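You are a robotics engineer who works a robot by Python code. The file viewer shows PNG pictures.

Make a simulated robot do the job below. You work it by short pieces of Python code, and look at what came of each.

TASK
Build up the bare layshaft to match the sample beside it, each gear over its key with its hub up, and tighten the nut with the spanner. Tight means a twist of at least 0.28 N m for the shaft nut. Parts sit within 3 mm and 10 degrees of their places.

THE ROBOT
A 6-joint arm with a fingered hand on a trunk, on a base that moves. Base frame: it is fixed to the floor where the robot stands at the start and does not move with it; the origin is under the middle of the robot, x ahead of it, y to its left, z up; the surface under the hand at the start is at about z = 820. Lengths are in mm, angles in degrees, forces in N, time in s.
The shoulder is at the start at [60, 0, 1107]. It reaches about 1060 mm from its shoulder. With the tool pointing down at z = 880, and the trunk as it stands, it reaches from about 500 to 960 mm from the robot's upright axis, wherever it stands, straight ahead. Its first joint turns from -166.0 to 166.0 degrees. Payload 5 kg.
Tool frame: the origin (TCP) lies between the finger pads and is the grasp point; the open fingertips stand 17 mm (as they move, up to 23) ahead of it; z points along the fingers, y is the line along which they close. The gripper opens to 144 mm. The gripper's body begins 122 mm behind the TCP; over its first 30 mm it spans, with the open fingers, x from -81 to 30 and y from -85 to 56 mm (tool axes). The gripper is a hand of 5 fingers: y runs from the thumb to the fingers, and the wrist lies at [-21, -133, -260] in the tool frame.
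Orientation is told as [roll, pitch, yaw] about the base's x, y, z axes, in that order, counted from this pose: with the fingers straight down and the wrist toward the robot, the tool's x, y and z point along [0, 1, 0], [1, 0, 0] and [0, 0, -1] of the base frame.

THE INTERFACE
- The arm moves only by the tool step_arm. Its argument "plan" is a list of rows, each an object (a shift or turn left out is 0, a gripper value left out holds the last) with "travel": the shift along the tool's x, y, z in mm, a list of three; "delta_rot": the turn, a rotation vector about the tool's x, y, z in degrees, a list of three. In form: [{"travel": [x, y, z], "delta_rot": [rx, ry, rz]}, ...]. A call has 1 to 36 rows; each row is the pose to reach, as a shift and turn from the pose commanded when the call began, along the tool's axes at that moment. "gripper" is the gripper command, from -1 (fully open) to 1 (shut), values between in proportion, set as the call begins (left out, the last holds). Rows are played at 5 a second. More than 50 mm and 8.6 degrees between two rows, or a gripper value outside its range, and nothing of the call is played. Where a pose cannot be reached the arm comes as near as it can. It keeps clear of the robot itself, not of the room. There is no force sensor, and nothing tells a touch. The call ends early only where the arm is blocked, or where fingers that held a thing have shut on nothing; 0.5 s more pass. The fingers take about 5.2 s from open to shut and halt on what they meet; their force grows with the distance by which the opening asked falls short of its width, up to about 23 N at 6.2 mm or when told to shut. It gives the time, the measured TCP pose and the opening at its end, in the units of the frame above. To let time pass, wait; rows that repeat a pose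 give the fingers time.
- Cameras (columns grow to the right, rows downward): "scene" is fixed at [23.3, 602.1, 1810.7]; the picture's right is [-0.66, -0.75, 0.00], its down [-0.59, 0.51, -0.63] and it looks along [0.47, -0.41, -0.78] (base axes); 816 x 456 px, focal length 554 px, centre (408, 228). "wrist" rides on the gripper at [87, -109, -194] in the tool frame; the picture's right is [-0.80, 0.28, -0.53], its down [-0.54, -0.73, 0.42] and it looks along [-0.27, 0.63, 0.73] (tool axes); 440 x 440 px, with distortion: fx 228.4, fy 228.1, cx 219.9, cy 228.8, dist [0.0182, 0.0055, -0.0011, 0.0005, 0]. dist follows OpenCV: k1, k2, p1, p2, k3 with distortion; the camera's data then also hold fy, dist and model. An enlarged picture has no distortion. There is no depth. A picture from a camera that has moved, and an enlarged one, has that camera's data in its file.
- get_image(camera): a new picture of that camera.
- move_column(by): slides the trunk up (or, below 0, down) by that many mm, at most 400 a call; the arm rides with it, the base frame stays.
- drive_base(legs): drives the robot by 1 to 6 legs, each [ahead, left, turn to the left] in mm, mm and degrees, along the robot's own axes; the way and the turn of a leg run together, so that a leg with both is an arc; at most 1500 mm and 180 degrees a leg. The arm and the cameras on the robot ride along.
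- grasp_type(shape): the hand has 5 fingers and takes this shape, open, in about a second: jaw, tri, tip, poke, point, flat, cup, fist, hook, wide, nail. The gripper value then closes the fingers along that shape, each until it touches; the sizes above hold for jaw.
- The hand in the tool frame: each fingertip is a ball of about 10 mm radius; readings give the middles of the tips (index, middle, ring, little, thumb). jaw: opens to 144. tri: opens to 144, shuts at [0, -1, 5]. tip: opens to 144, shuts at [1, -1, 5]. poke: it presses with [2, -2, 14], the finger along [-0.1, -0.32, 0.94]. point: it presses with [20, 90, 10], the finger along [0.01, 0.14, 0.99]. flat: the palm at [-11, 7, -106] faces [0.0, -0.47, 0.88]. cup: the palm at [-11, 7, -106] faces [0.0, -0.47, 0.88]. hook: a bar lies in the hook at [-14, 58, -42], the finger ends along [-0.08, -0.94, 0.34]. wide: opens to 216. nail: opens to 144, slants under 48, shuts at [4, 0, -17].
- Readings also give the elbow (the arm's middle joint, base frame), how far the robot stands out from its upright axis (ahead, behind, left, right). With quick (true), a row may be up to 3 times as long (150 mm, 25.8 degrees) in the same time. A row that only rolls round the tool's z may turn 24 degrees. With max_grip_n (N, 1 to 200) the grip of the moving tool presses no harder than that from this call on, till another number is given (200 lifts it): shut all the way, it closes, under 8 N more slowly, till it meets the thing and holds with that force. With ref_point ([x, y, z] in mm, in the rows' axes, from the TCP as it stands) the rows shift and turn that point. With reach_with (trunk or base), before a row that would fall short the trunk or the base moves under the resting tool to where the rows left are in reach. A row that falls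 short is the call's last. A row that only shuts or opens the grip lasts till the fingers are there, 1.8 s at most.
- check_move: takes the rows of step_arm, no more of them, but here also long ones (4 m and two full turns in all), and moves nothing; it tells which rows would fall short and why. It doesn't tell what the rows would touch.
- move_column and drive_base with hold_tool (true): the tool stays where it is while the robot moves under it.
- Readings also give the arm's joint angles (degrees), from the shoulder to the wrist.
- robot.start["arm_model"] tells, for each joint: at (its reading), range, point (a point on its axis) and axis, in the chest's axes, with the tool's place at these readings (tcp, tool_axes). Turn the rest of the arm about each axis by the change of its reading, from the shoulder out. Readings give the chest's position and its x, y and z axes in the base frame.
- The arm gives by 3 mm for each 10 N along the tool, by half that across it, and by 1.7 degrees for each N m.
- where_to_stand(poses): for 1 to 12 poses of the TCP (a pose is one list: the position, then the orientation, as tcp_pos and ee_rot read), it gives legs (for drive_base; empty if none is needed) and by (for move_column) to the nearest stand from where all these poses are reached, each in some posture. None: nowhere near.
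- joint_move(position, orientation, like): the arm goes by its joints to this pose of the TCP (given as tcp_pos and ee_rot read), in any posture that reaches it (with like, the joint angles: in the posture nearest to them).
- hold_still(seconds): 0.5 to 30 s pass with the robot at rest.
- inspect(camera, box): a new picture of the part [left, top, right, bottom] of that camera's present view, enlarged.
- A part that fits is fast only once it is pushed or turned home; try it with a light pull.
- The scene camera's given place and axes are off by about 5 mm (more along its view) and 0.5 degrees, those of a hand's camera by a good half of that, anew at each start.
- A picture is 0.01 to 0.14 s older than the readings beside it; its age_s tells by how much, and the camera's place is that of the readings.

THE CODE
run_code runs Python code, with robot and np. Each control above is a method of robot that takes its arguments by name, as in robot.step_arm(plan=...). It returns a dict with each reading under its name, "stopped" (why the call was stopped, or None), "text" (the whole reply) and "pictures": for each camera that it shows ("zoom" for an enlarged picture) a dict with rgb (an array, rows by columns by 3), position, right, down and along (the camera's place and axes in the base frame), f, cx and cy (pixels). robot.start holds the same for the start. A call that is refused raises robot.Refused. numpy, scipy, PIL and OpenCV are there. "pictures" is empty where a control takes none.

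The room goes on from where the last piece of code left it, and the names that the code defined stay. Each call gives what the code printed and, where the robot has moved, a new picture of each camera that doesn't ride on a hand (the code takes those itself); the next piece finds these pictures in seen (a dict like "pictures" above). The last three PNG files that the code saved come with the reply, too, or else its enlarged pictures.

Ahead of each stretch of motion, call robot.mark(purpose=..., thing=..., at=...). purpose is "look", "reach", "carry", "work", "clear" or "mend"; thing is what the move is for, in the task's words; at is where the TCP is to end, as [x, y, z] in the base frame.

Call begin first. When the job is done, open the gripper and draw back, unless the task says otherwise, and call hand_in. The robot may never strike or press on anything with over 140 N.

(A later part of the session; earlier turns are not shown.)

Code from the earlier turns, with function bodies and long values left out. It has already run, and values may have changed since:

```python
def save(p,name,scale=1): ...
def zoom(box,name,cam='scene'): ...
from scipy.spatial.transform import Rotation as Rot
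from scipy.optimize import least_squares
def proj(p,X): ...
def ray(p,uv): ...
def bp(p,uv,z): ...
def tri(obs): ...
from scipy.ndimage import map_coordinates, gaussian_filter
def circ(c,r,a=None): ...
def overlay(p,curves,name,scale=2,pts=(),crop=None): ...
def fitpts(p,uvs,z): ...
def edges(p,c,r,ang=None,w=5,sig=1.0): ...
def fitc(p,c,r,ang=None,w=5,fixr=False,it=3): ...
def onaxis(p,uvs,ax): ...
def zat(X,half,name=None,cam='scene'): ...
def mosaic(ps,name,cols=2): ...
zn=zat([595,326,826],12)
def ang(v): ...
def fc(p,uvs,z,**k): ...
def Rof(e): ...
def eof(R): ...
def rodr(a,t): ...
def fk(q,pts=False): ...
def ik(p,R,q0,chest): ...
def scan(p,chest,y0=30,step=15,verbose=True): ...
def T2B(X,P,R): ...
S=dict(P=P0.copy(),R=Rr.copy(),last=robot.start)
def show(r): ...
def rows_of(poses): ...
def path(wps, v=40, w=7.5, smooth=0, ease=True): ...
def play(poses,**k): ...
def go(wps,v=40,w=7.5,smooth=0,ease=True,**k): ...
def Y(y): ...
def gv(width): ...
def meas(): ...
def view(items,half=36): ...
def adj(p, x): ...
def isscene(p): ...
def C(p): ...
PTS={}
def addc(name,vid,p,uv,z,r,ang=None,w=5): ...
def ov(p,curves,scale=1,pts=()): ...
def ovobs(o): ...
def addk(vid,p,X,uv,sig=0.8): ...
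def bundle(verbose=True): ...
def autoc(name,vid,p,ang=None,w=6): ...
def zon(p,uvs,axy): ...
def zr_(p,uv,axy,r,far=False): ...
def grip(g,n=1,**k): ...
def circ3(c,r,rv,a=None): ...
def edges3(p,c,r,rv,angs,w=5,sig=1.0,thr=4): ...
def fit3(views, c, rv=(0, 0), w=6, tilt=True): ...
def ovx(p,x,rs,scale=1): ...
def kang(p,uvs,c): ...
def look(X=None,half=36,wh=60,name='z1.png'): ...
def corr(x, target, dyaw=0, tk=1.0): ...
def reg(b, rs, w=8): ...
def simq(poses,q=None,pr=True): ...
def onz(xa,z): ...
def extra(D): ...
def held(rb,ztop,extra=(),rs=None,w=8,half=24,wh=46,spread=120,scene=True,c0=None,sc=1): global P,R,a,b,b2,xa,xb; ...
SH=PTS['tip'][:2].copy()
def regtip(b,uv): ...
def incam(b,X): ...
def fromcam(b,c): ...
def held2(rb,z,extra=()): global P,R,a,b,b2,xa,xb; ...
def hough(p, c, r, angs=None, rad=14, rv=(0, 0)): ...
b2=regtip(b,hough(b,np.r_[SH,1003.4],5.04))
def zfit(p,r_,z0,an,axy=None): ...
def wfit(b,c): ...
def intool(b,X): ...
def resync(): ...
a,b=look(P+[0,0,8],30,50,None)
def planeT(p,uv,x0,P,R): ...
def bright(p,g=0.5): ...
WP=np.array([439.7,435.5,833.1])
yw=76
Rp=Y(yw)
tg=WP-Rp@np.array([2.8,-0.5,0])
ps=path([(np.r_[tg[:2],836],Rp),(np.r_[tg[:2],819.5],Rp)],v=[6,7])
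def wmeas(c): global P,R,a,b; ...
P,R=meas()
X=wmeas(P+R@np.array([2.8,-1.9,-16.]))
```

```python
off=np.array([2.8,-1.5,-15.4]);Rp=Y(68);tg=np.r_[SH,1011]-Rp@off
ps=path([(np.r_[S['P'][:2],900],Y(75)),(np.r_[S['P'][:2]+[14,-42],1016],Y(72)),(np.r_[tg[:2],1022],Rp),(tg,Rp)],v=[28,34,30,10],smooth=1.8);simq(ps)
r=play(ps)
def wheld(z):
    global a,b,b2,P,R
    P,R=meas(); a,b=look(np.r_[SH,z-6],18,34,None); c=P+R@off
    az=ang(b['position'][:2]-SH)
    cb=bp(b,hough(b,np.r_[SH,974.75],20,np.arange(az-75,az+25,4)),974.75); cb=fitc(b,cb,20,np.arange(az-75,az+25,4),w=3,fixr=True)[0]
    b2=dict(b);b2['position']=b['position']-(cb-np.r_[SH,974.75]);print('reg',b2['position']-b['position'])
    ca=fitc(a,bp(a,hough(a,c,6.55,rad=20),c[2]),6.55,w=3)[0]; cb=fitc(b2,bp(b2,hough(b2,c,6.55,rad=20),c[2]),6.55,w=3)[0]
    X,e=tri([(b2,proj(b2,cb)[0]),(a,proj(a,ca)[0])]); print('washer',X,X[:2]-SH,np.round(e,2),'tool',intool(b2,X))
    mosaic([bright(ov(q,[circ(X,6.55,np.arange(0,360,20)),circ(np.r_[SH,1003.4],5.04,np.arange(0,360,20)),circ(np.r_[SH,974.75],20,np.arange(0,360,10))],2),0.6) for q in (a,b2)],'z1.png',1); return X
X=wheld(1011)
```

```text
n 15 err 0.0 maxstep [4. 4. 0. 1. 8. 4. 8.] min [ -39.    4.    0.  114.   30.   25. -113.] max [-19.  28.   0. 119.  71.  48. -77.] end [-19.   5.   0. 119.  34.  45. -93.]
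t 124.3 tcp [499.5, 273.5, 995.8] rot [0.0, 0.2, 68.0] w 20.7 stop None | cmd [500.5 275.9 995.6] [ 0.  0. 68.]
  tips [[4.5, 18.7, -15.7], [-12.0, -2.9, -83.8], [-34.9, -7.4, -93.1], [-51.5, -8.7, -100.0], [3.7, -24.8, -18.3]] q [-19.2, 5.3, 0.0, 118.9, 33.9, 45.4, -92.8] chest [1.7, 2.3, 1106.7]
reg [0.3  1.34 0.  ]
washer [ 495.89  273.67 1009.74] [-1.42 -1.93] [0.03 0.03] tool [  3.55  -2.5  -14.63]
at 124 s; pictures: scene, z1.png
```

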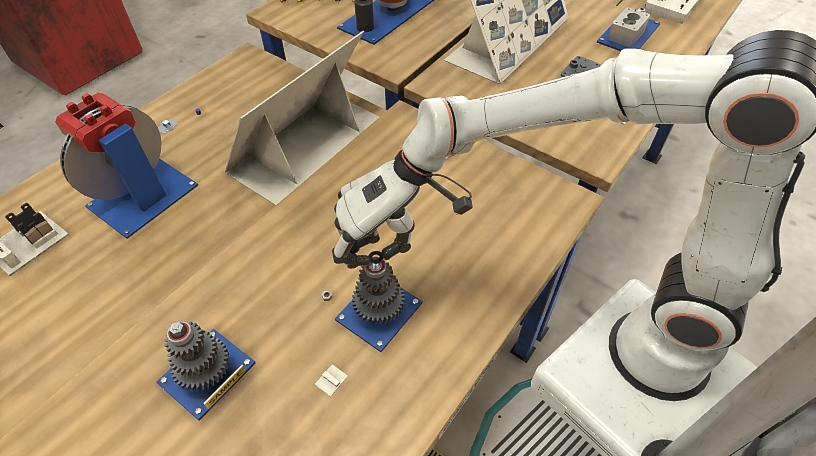

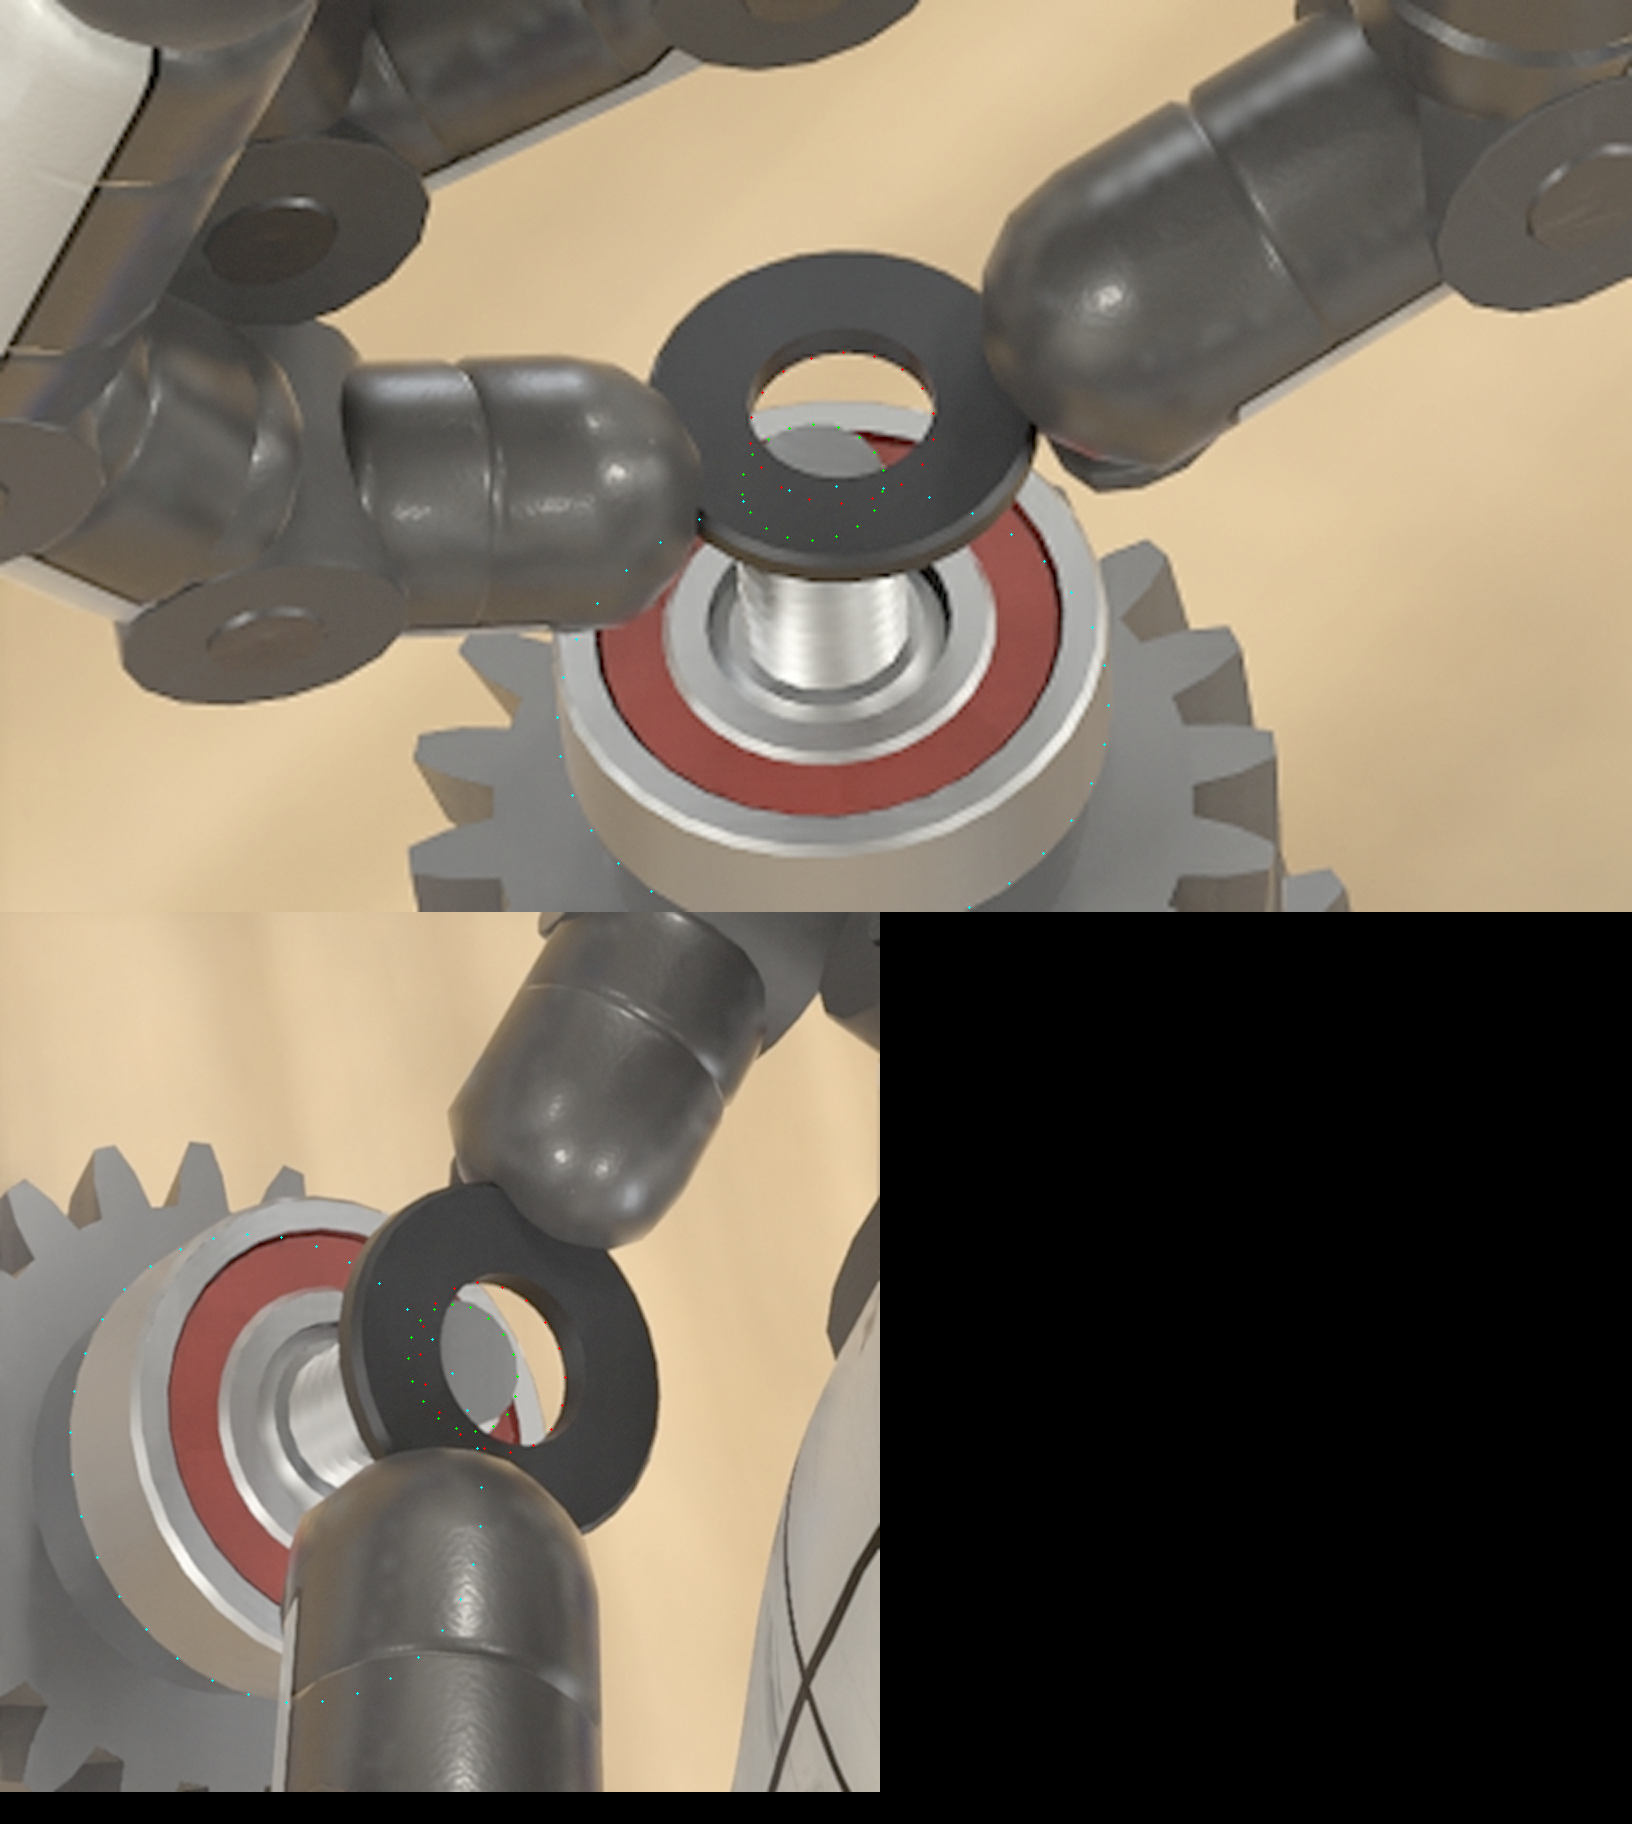

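```python
r=go([(S['P']+np.r_[SH,1005.0]-X,S['R'])],v=3)
X=wheld(1006)
```

```text
t 125.3 tcp [501.3, 274.9, 991.4] rot [-0.1, 0.2, 68.0] w 20.7 stop None | cmd [501.9 277.9 990.9] [ 0.  0. 68.]
  tips [[4.5, 18.7, -15.7], [-12.0, -2.9, -83.8], [-34.9, -7.4, -93.1], [-51.5, -8.7, -100.0], [3.7, -24.8, -18.3]] q [-19.4, 6.0, 0.0, 118.9, 34.8, 44.6, -93.3] chest [1.7, 2.3, 1106.7]
reg [-0.73  0.68  0.  ]
washer [ 497.47  274.81 1005.83] [ 0.15 -0.79] [0.81 0.81] tool [  2.9   -2.35 -14.69]
at 125 s; pictures: scene, z1.png
```

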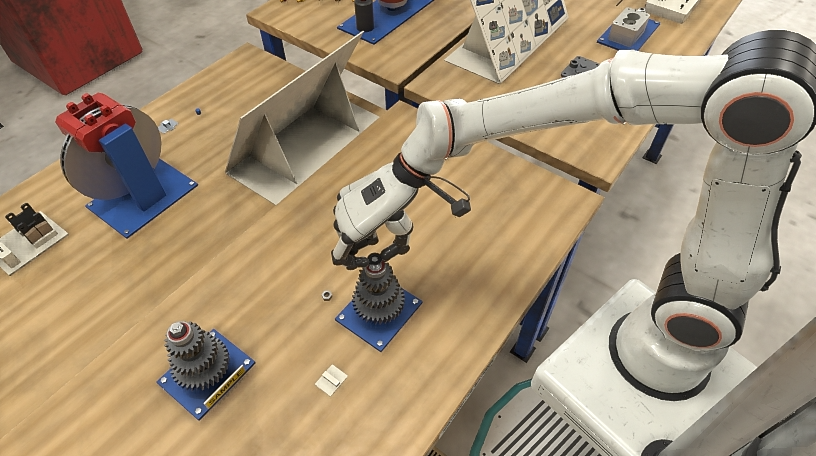

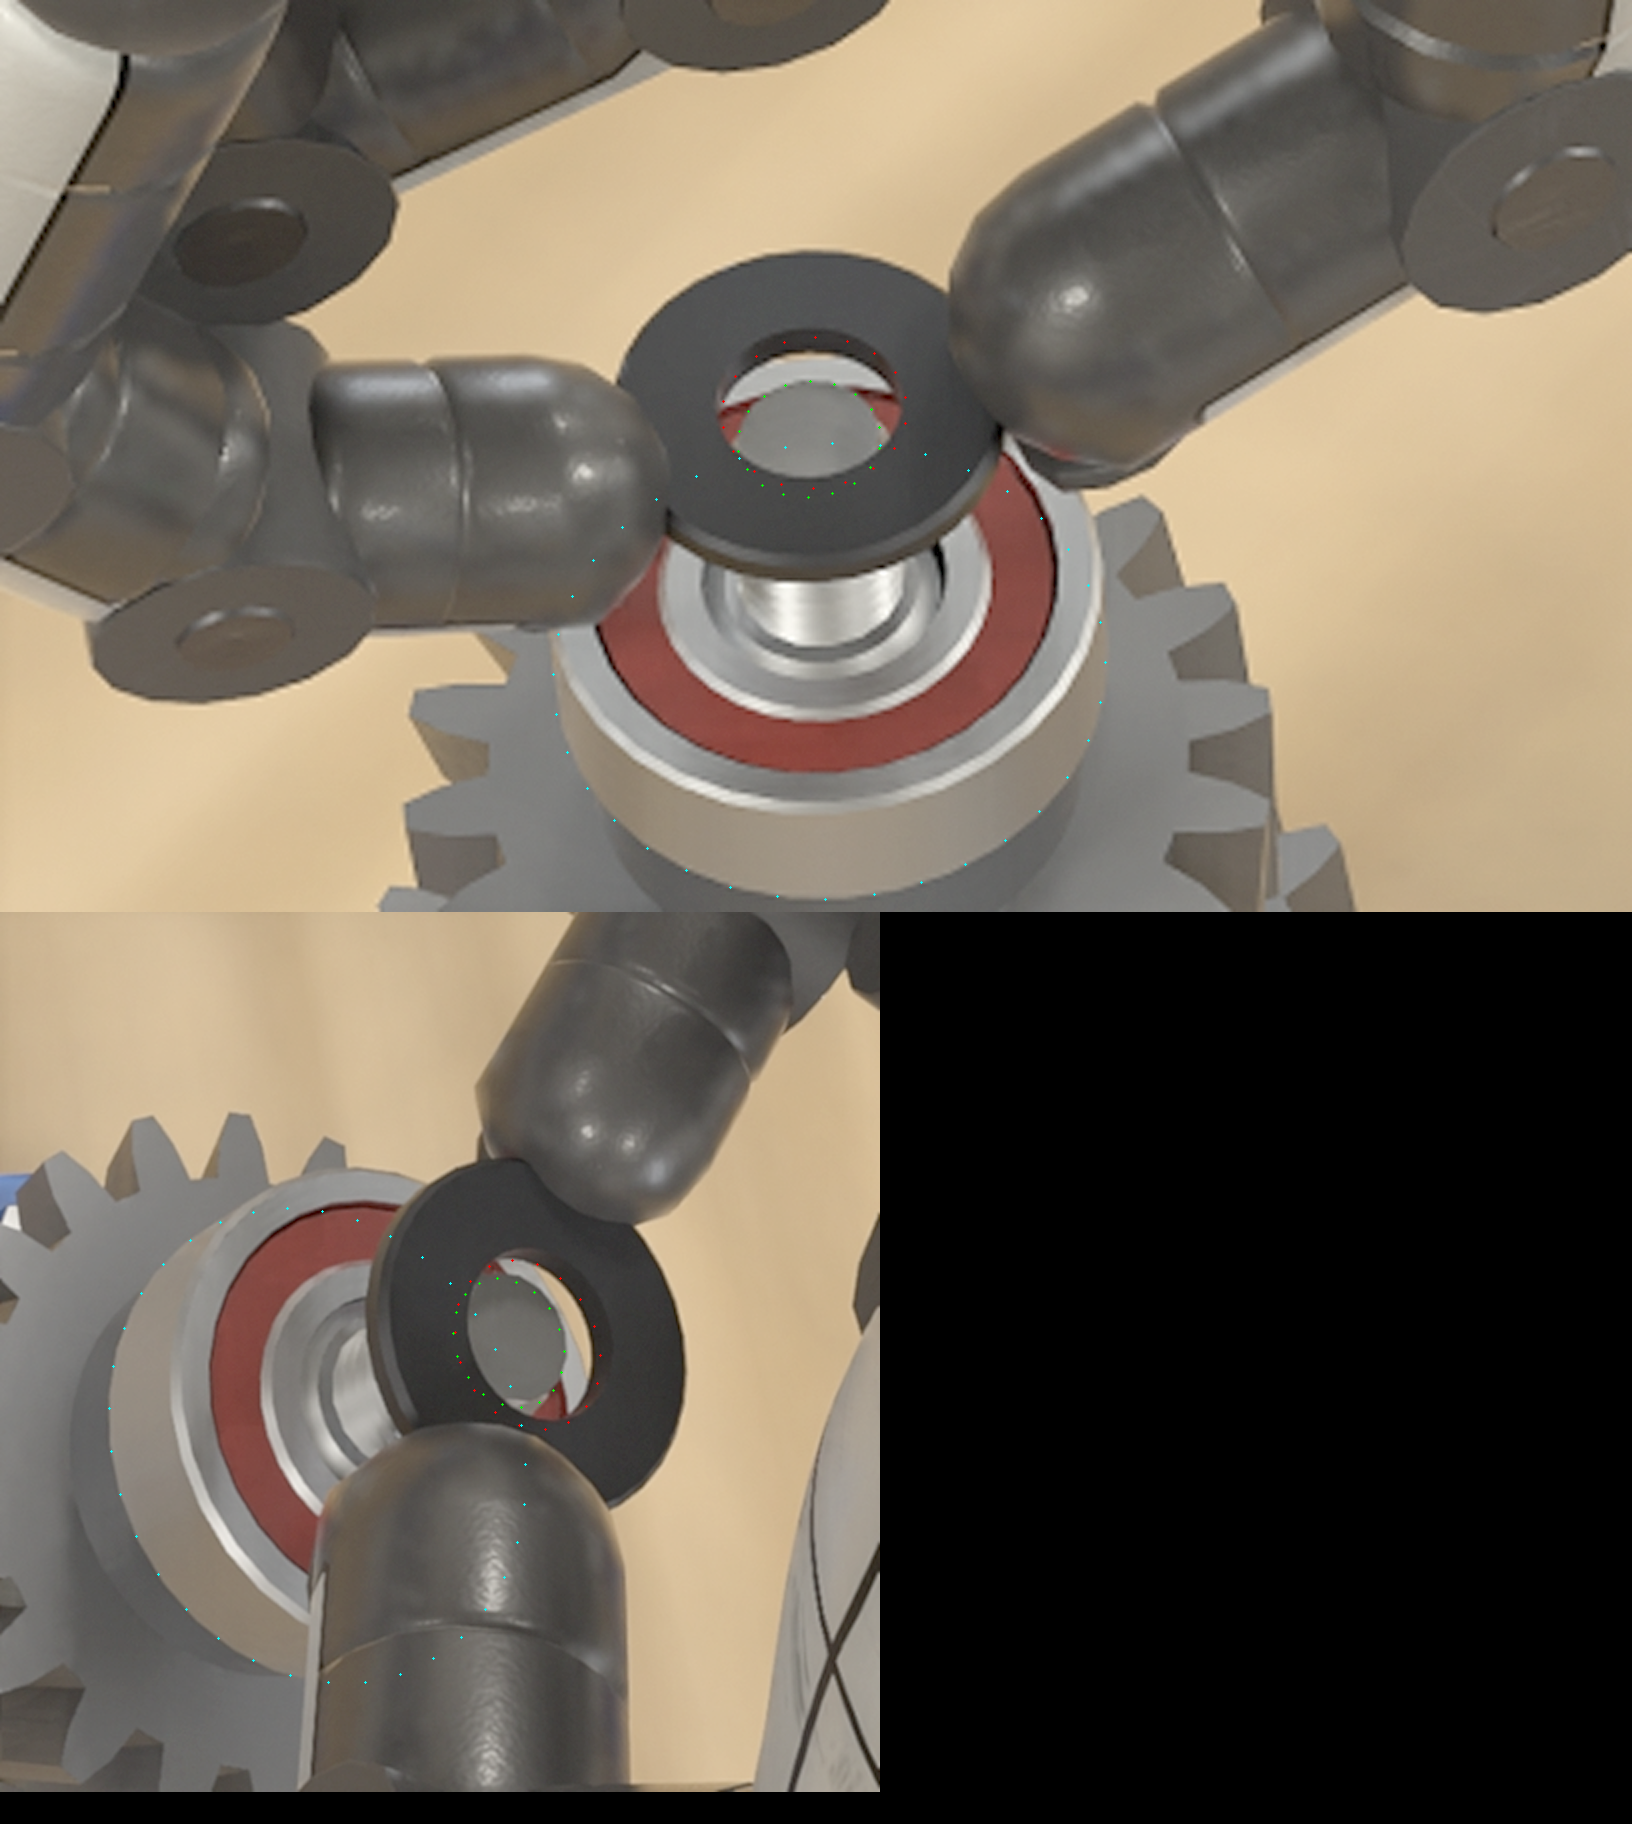

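```python
r=go([(S['P']+[0,0.2,-9.2],S['R'])],v=2.5)
a,b=look(np.r_[SH,997],18,34,None);mosaic([bright(a,.7),bright(b,.7)],'z1.png')
```

```text
t 126.7 tcp [500.8, 277.1, 980.9] rot [-0.1, 0.2, 68.0] w 20.7 stop None | cmd [501.9 278.1 981.7] [ 0.  0. 68.]
  tips [[4.5, 18.7, -15.7], [-12.0, -2.9, -83.8], [-34.9, -7.4, -93.1], [-51.5, -8.7, -100.0], [3.7, -24.8, -18.3]] q [-19.4, 6.7, 0.0, 119.5, 36.3, 43.5, -94.5] chest [1.7, 2.3, 1106.7]
at 127 s; pictures: scene, z1.png
```

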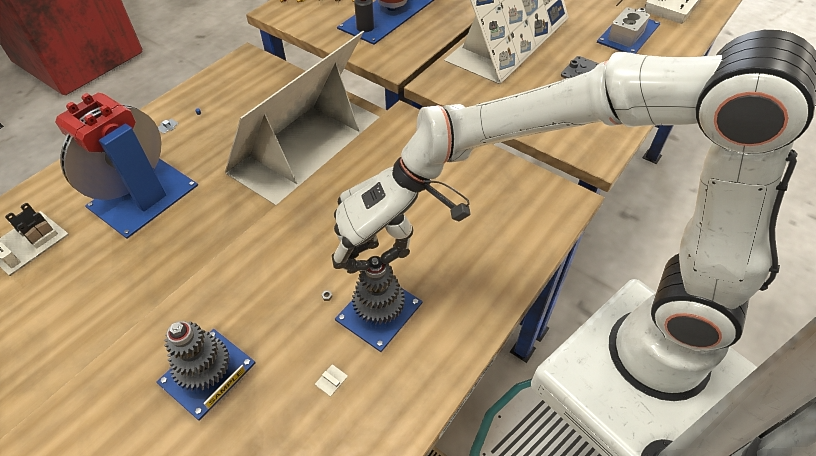

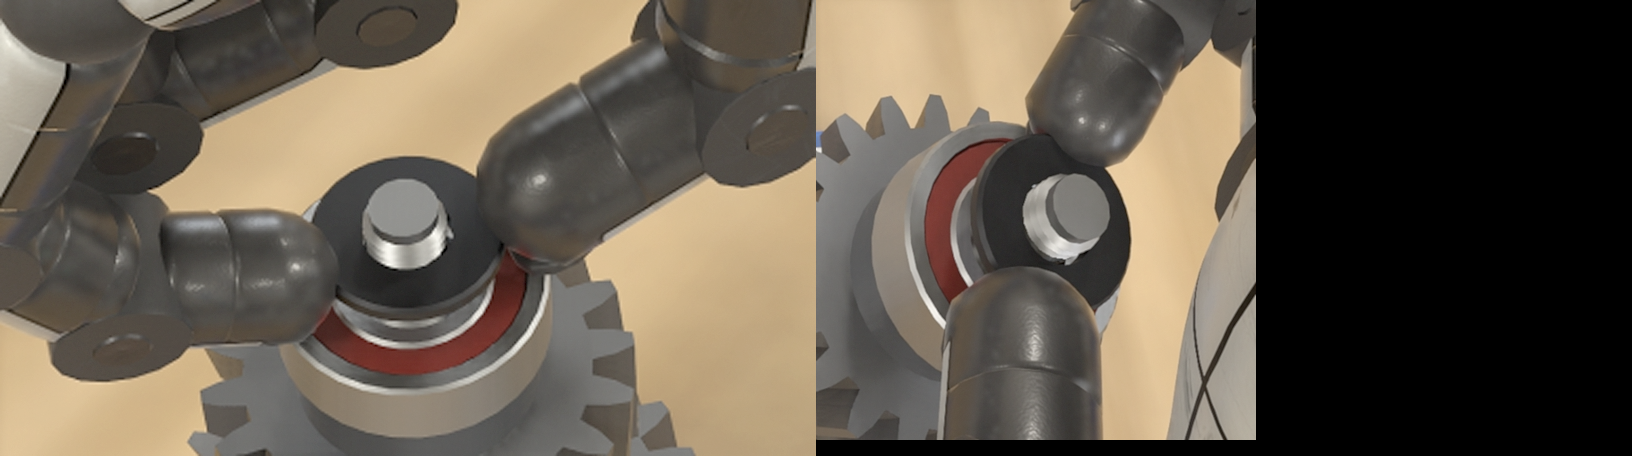

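```python
robot.mark(purpose='clear',thing='washer',at=[float(SH[0]),float(SH[1]),1020])
r=grip(gv(33))
a,b=look(np.r_[SH,992],18,34,None);mosaic([bright(a,.7),bright(b,.7)],'z2.png')
NP=PTS['nut'][:3].copy()
nh=np.array([bp(C(zn),u,NP[2]) for u in [(370,147),(454,148),(488,210),(439,274),(354,272),(320,209)]]); print(nh.mean(0),np.mean([(ang(v)+30)%60 for v in nh-nh.mean(0)]))
yw=138.2;Rp=Y(yw);tg=NP-Rp@np.array([3.8,-2,0])
ps=path([(np.r_[S['P'][:2],1026],Y(74)),(np.r_[tg[:2]-[12,6],1018],Y(108)),(np.r_[tg[:2],930],Y(132)),(np.r_[tg[:2],870],Rp),(np.r_[tg[:2],830],Rp)],v=[20,35,38,30,16],w=8.2,smooth=1.6);Q=simq(ps)
c=robot.check_move(plan=rows_of(ps+[(np.r_[tg[:2],812],Rp)]));print(c['text'][:300])
```

```text
t 128.2 tcp [500.9, 277.0, 981.0] rot [-0.1, 0.2, 68.0] w 33.3 stop None | cmd [501.9 278.1 981.7] [ 0.  0. 68.]
  tips [[3.2, 27.3, -16.2], [-11.8, -5.8, -68.2], [-35.3, -9.7, -80.5], [-52.2, -12.6, -90.5], [2.6, -28.4, -18.2]] q [-19.4, 6.7, 0.0, 119.5, 36.3, 43.5, -94.5] chest [1.7, 2.3, 1106.7]
[596.69 334.9  829.53] 17.830986744705516
n 16 err 0.0 maxstep [1. 7. 0. 9. 4. 8. 8.] min [ -22.    6.    0.   60.    2.   44. -157.] max [-18.  59.   0. 120.  36. 101. -94.] end [ -22.   59.    0.   60.    4.   97. -157.]
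every row is in reach
fingertips at the last pose, as now bent (base frame): [[575.0, 354.0, 828.0], [609.0, 343.0, 880.0], [628.0, 357.0, 893.0], [641.0, 369.0, 902.0], [616.0, 317.0, 830.0]]
at 128 s; pictures: scene, z2.png
```

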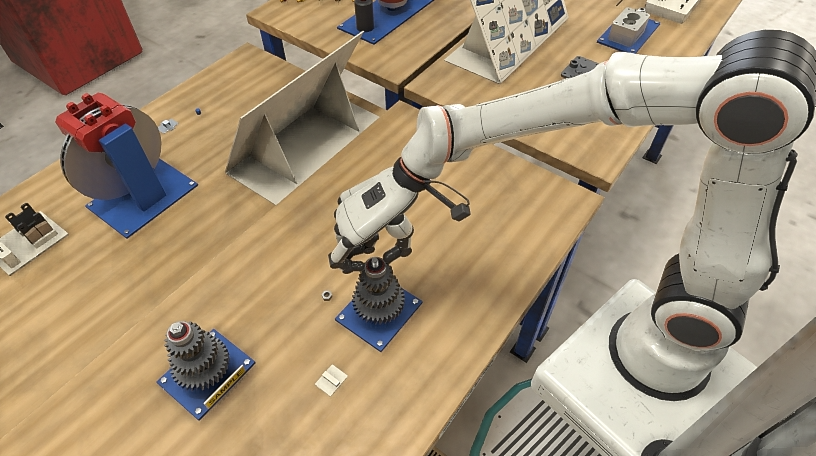

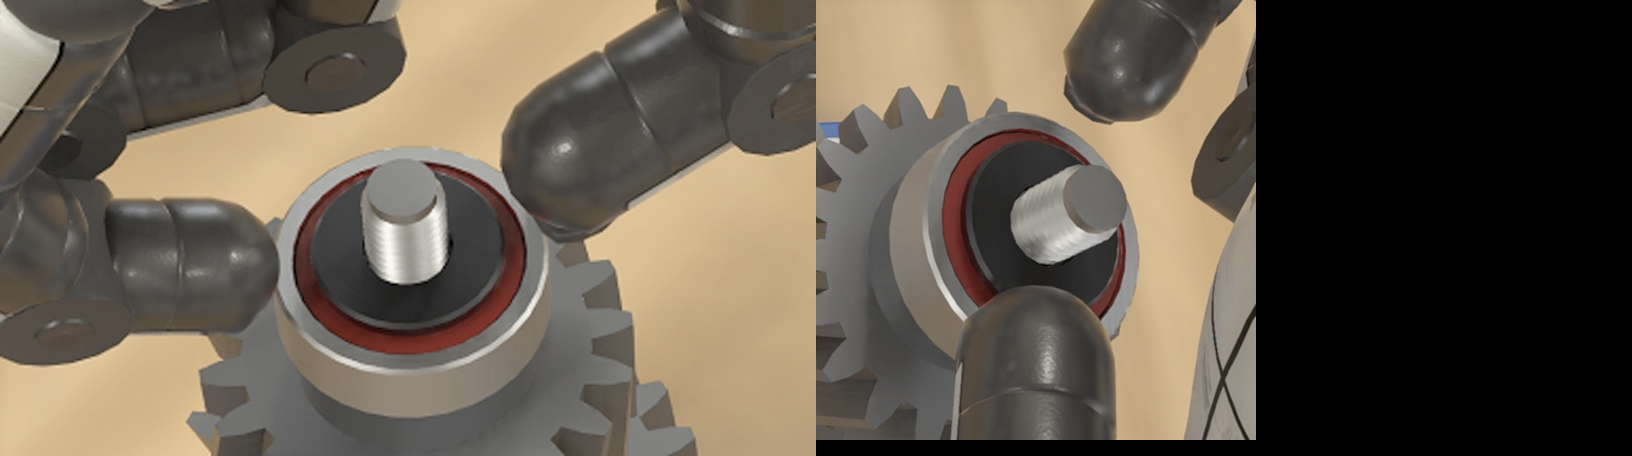

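```python
robot.mark(purpose='reach',thing='shaft nut',at=[float(tg[0]),float(tg[1]),814])
r=play(ps,gripper=gv(30))
P,R=meas(); a,b=look(NP,20,36,None)
cb=fitc(b,bp(b,hough(b,NP,6.25,rad=20),NP[2]),6.25,w=3)[0]; print(cb,intool(b,cb),R.T@(NP-P))
tp=T2B(S['last']['fingertips'],P,R)
mosaic([bright(ov(q,[circ(NP,6.25,np.arange(0,360,20))],pts=tp),0.7) for q in (a,b)],'z1.png',2)
```

```text
t 131.9 tcp [598.2, 338.2, 829.4] rot [0.1, -0.1, 138.2] w 29.9 stop None | cmd [597.7 339.2 830. ] [  0.    0.  138.2]
  tips [[2.4, 24.5, -15.7], [-12.2, -5.8, -66.5], [-35.0, -9.9, -78.0], [-52.5, -11.9, -87.8], [3.0, -26.7, -17.6]] q [-22.0, 59.0, 0.0, 60.0, 3.7, 97.2, -156.9] chest [2.3, 2.0, 1106.9]
[596.79 334.43 829.53] [ 3.21 -1.43 -2.62] [ 3.37 -0.93 -0.13]
at 132 s; pictures: scene, z1.png
```

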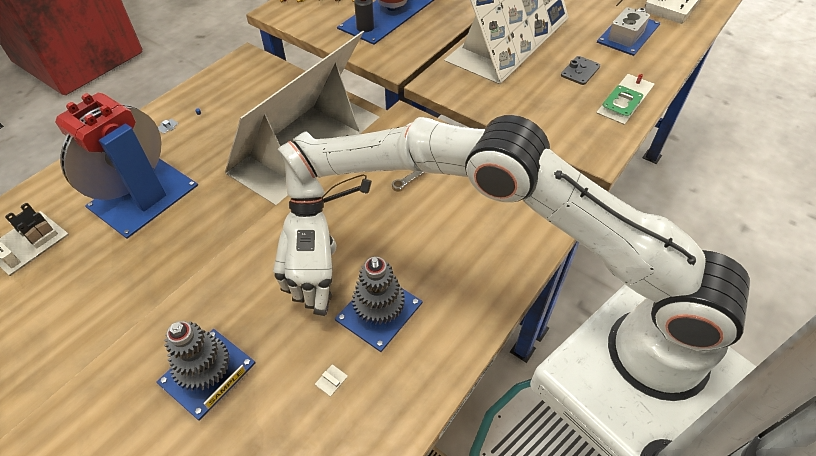

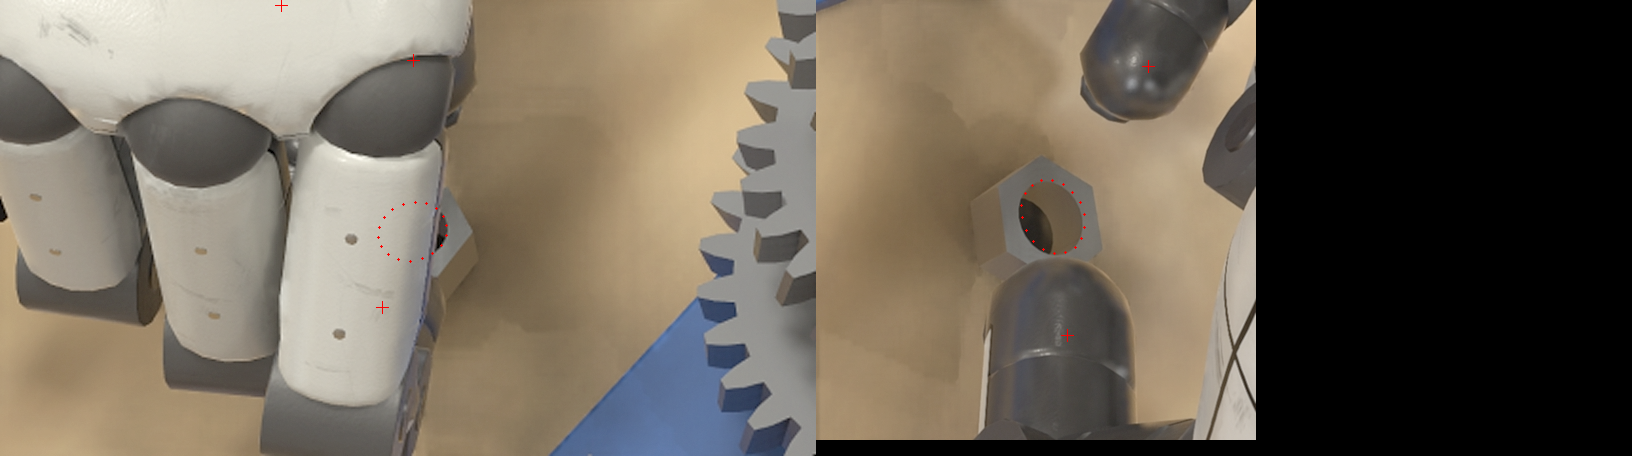

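```python
r=go([(np.r_[S['P'][:2],814.4],Rp)],v=8)
r=grip(1,max_grip_n=6)
a,b=look(NP,20,36,None);b0=b
if 10<r['grip_width']<20:
    robot.mark(purpose='carry',thing='shaft nut',at=[float(SH[0]),float(SH[1]),998])
    r=go([(S['P']+[0,0,18],S['R'])],v=7)
    P,R=meas(); a,b=look(P+R@np.array([3.5,-2,-15]),20,36,None)
mosaic([bright(b0,.7),bright(b,.7),bright(a,.7)],'z1.png',2)
```

```text
t 133.0 tcp [597.7, 337.4, 814.0] rot [0.0, -0.2, 138.1] w 29.9 stop None | cmd [597.7 339.2 814.4] [  0.    0.  138.2]
  tips [[2.4, 24.5, -15.7], [-12.2, -5.8, -66.5], [-35.0, -9.9, -78.0], [-52.5, -11.9, -87.8], [3.0, -26.7, -17.6]] q [-22.0, 60.2, 0.0, 60.1, 4.5, 95.8, -157.0] chest [2.3, 2.0, 1106.9]
t 134.5 tcp [597.8, 337.0, 813.7] rot [0.0, -0.1, 138.1] w 14.9 stop None | cmd [597.7 339.2 814.4] [  0.    0.  138.2]
  tips [[5.1, 16.2, -16.1], [-12.0, -6.1, -74.7], [-34.7, -10.1, -85.0], [-51.1, -9.3, -93.4], [2.6, -19.4, -18.4]] q [-22.0, 60.2, 0.0, 60.1, 4.5, 95.8, -157.0] chest [2.3, 2.0, 1106.9]
t 135.8 tcp [597.2, 336.9, 832.0] rot [0.0, -0.1, 138.1] w 12.9 stop None | cmd [597.7 339.2 832.4] [  0.    0.  138.2]
  tips [[3.6, 16.8, -15.4], [-11.8, -2.9, -84.5], [-35.2, -7.3, -92.8], [-53.2, -7.2, -100.8], [2.8, -18.7, -16.8]] q [-22.0, 58.7, 0.0, 60.1, 3.6, 97.4, -156.9] chest [2.4, 2.0, 1106.9]
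at 136 s; pictures: scene, z1.png
```

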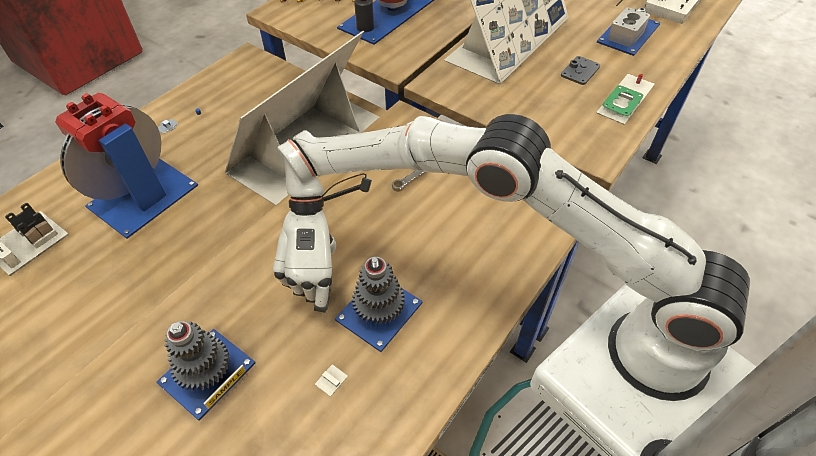

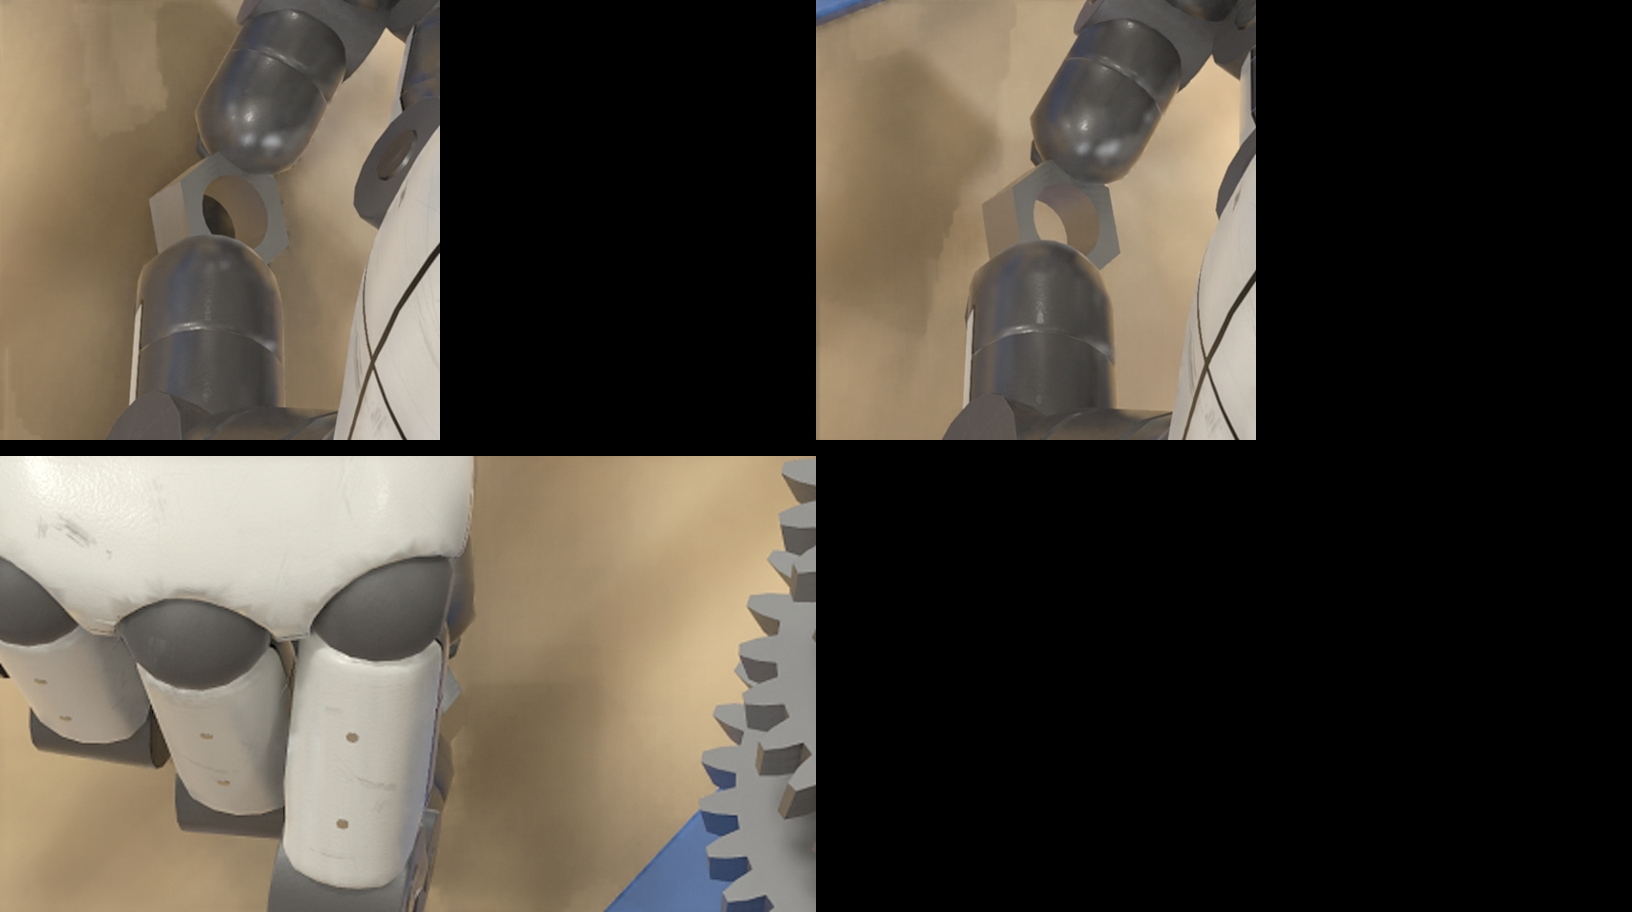

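```python
NH=9.6;NR=19/np.sqrt(3)
def nutmodel(cam):
    # edge points and tangents in the nut's frame (top face at z=0, a flat's normal along +x); cam: camera in that frame
    X=[];T=[];cs=[NR*np.array([np.cos(t),np.sin(t),0]) for t in np.radians(np.arange(-30,331,60))]
    vis=[(cam-(cs[i]+cs[i+1])/2)@(cs[i]+cs[i+1])>0 for i in range(6)]
    for i in range(6):
        for s in np.linspace(.12,.88,7):
            X.append(cs[i]*(1-s)+cs[i+1]*s);T.append(cs[i+1]-cs[i])
            if vis[i]: X.append(X[-1]-[0,0,NH]);T.append(T[-1])
            if vis[i] or vis[i-1]: X.append(cs[i]-[0,0,NH*s]);T.append(np.array([0,0,1.]))
    for t in np.radians(np.arange(0,360,10)):
        X.append(6.27*np.array([np.cos(t),np.sin(t),0]));T.append(np.array([-np.sin(t),np.cos(t),0]))
    T=np.array(T);return np.array(X),T/np.linalg.norm(T,axis=1)[:,None]
def poseR(x): return Rot.from_rotvec([x[3],x[4],0],degrees=True).as_matrix()@Rot.from_rotvec([0,0,x[5]],degrees=True).as_matrix()
def balls():
    P,R=meas();t=np.array(S['last']['fingertips']);B=[]
    sl=np.radians(55 if S['last']['shape']=='nail' else 28)
    for i,sg,r_ in [(0,1,10.3),(4,-1,11.3)]+([(1,1,10.3)] if S['last']['shape'] in('tri','jaw') else []):
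        for s in (0,5,10,15,20,26): B.append(np.r_[P+R@(t[i]+s*np.array([0,sg*np.sin(sl),-np.cos(sl)])),r_+(2 if s>15 else 0)])
    return B
def unocc(p,W,B):
    o=np.array(p['position']);D=W-o;L=np.linalg.norm(D,axis=1);D/=L[:,None];ok=np.ones(len(W),bool)
    for bl in B:
        t=np.minimum(D@(bl[:3]-o),L); ok&=np.linalg.norm(o+D*t[:,None]-bl[:3],axis=1)>bl[3]
    return ok
def modelpts(p,x,model,B):
    Rm=poseR(x);X,T=model(Rm.T@(p['position']-x[:3]));ok=unocc(p,X@Rm.T+x[:3],B);X,T=X[ok],T[ok]
    W=X@Rm.T+x[:3];U=proj(p,W);Tn=proj(p,W+0.1*T@Rm.T)-U;Tn/=np.linalg.norm(Tn,axis=1)[:,None]
    return X,U,np.c_[Tn[:,1],-Tn[:,0]]
def gimg(p):
    if '_b' not in p: p['_b']=gaussian_filter(255*(np.asarray(p['rgb'])/255.)**0.7,(1,1,0))
    return p['_b']
def coarse(p,x,model,B,rad=16):
    g=gimg(p);X,U,N=modelpts(p,x,model,B)
    if '_gr' not in p: p['_gr']=[np.gradient(g[...,k]) for k in (0,2)]
    s=np.arange(-rad,rad+.1,1.);dx,dy=np.meshgrid(s,s);c=[U[:,1,None,None]+dy-.5,U[:,0,None,None]+dx-.5]
    v=sum(np.abs(map_coordinates(gx,c,order=1)*N[:,0,None,None]+map_coordinates(gy,c,order=1)*N[:,1,None,None]) for gy,gx in p['_gr'])
    sc=np.sqrt(v).mean(0);k=np.unravel_index(sc.argmax(),sc.shape);return np.array([dx[k],dy[k]]),sc.max()
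def fitmodel(ps,x0,model,B,prior=(.02,.02,.02,.01,.01,.01),rad=16,pr=True):
    x=np.array(x0,float);sh=[coarse(p,x,model,B,rad)[0] if rad else np.zeros(2) for p in ps]
    for it in range(5):
        data=[]
        for p,s_ in zip(ps,sh):
            X,U,N=modelpts(p,x,model,B);U=U+(s_ if it==0 else 0);w_=5 if it<2 else 3;s=np.arange(-w_,w_+.01,.25)
            q=U[:,None,:]+s[None,:,None]*N[:,None,:]-.5
            v=np.stack([map_coordinates(gimg(p)[...,k],[q[...,1],q[...,0]],order=1) for k in range(3)],2)
            g=np.linalg.norm(v[:,4:]-v[:,:-4],axis=2);k=g.argmax(1);ok=(k>0)&(k<g.shape[1]-1)&(g.max(1)>3)
            data.append((p,X[ok],(U+s[k+2][:,None]*N)[ok],N[ok],((x[:3]-p['position'])@p['along'])/p['f']))
        def f(y): return np.concatenate([((proj(p,X@poseR(y).T+y[:3])-E)*N).sum(1)*m for p,X,E,N,m in data if len(X)])
        for j in range(3):
            wt=1/np.sqrt(1+(f(x)/(5 if (it==0 and j==0) else 0.3 if it<2 else 0.12))**2)
            x=least_squares(lambda y:np.r_[f(y)*wt,(y-x0)*prior],x).x
    if pr: print('pose',x,'res',round(np.median(np.abs(f(x))),3),[len(d[1]) for d in data])
    return x
def ovm(p,x,model,B,sc=1,more=()):
    X,U,N=modelpts(p,x,model,B);q=dict(p);q['rgb']=bright(p,.7);return ov(q,[X@poseR(x).T+x[:3]]+list(more),sc)
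B=balls();xn=fitmodel([b],np.r_[P+R@np.array([3.5,-2,-15]),0,0,138],nutmodel,B);off=intool(b,xn);print(off)
Rp=Y(104);tg=np.r_[SH,1003.4+NH+6]-Rp@off
ps=path([(np.r_[S['P'][:2],900],Y(134)),(np.r_[S['P'][:2]-[18,11],1020],Y(118)),(np.r_[tg[:2],1026],Rp),(tg,Rp)],v=[28,34,28,10],smooth=1.8);simq(ps)
if np.abs(off-[3.5,-2,-15]).max()<3.5:
    r=play(ps)
def nheld(yaw0,scene=True,sc=2):
    global a,b,b2,P,R,B
    P,R=meas(); c=P+R@off; a,b=look(np.r_[SH,c[2]-9],18,34,None); B=balls()
    az=ang(b['position'][:2]-SH);an=np.arange(az-75,az+25,4)
    cb=bp(b,hough(b,np.r_[SH,974.75],20,an),974.75); cb=fitc(b,cb,20,an,w=3,fixr=True)[0]
    b2=dict(b);b2['position']=b['position']-(cb-np.r_[SH,974.75]);print('reg',b2['position']-b['position'])
    if c[2]<1005: B=B+[np.r_[SH,z,6.3] for z in np.arange(999,1004,2.)]
    x=fitmodel([a,b2] if scene else [b2],np.r_[c,0,0,yaw0],nutmodel,B)
    bot=x[:3]-NH*poseR(x)[:,2];print('bottom',bot-np.r_[SH,1003.4],'tool',intool(b2,x))
    mosaic([ovm(q,x,nutmodel,B,sc,[circ(np.r_[SH,1003.4],5.04,np.arange(0,360,20)),circ(np.r_[SH,974.75],20,np.arange(0,360,10))]) for q in (a,b2)],'z1.png',1 if sc==2 else 2); return x
xn=nheld(104)
```

```text
pose [597.67 334.4  848.07   0.23   0.42 138.23] res 0.04 [67]
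[  2.91  -1.84 -16.02]
n 14 err 0.0 maxstep [1. 6. 0. 8. 3. 5. 4.] min [ -22.   16.    0.   60.    4.   76. -157.] max [ -17.   59.    0.  103.   20.   99. -128.] end [ -17.   17.    0.  103.   20.   76. -128.]
t 138.9 tcp [499.9, 276.5, 1002.9] rot [0.3, 0.2, 104.1] w 12.9 stop None | cmd [ 499.7  278.1 1003. ] [  0.   0. 104.]
  tips [[3.6, 16.8, -15.4], [-11.8, -2.9, -84.5], [-35.2, -7.3, -92.8], [-53.2, -7.2, -100.8], [2.8, -18.7, -16.8]] q [-17.2, 16.9, 0.0, 102.8, 19.7, 76.8, -128.2] chest [0.7, -0.1, 1106.0]
reg [-0.4  0.6  0. ]
pose [ 497.79  274.63 1017.95   -0.05    0.69  104.35] res 0.041 [75, 67]
bottom [ 0.36 -0.97  4.95] tool [  3.    -2.01 -16.31]
at 139 s; pictures: scene, z1.png
```

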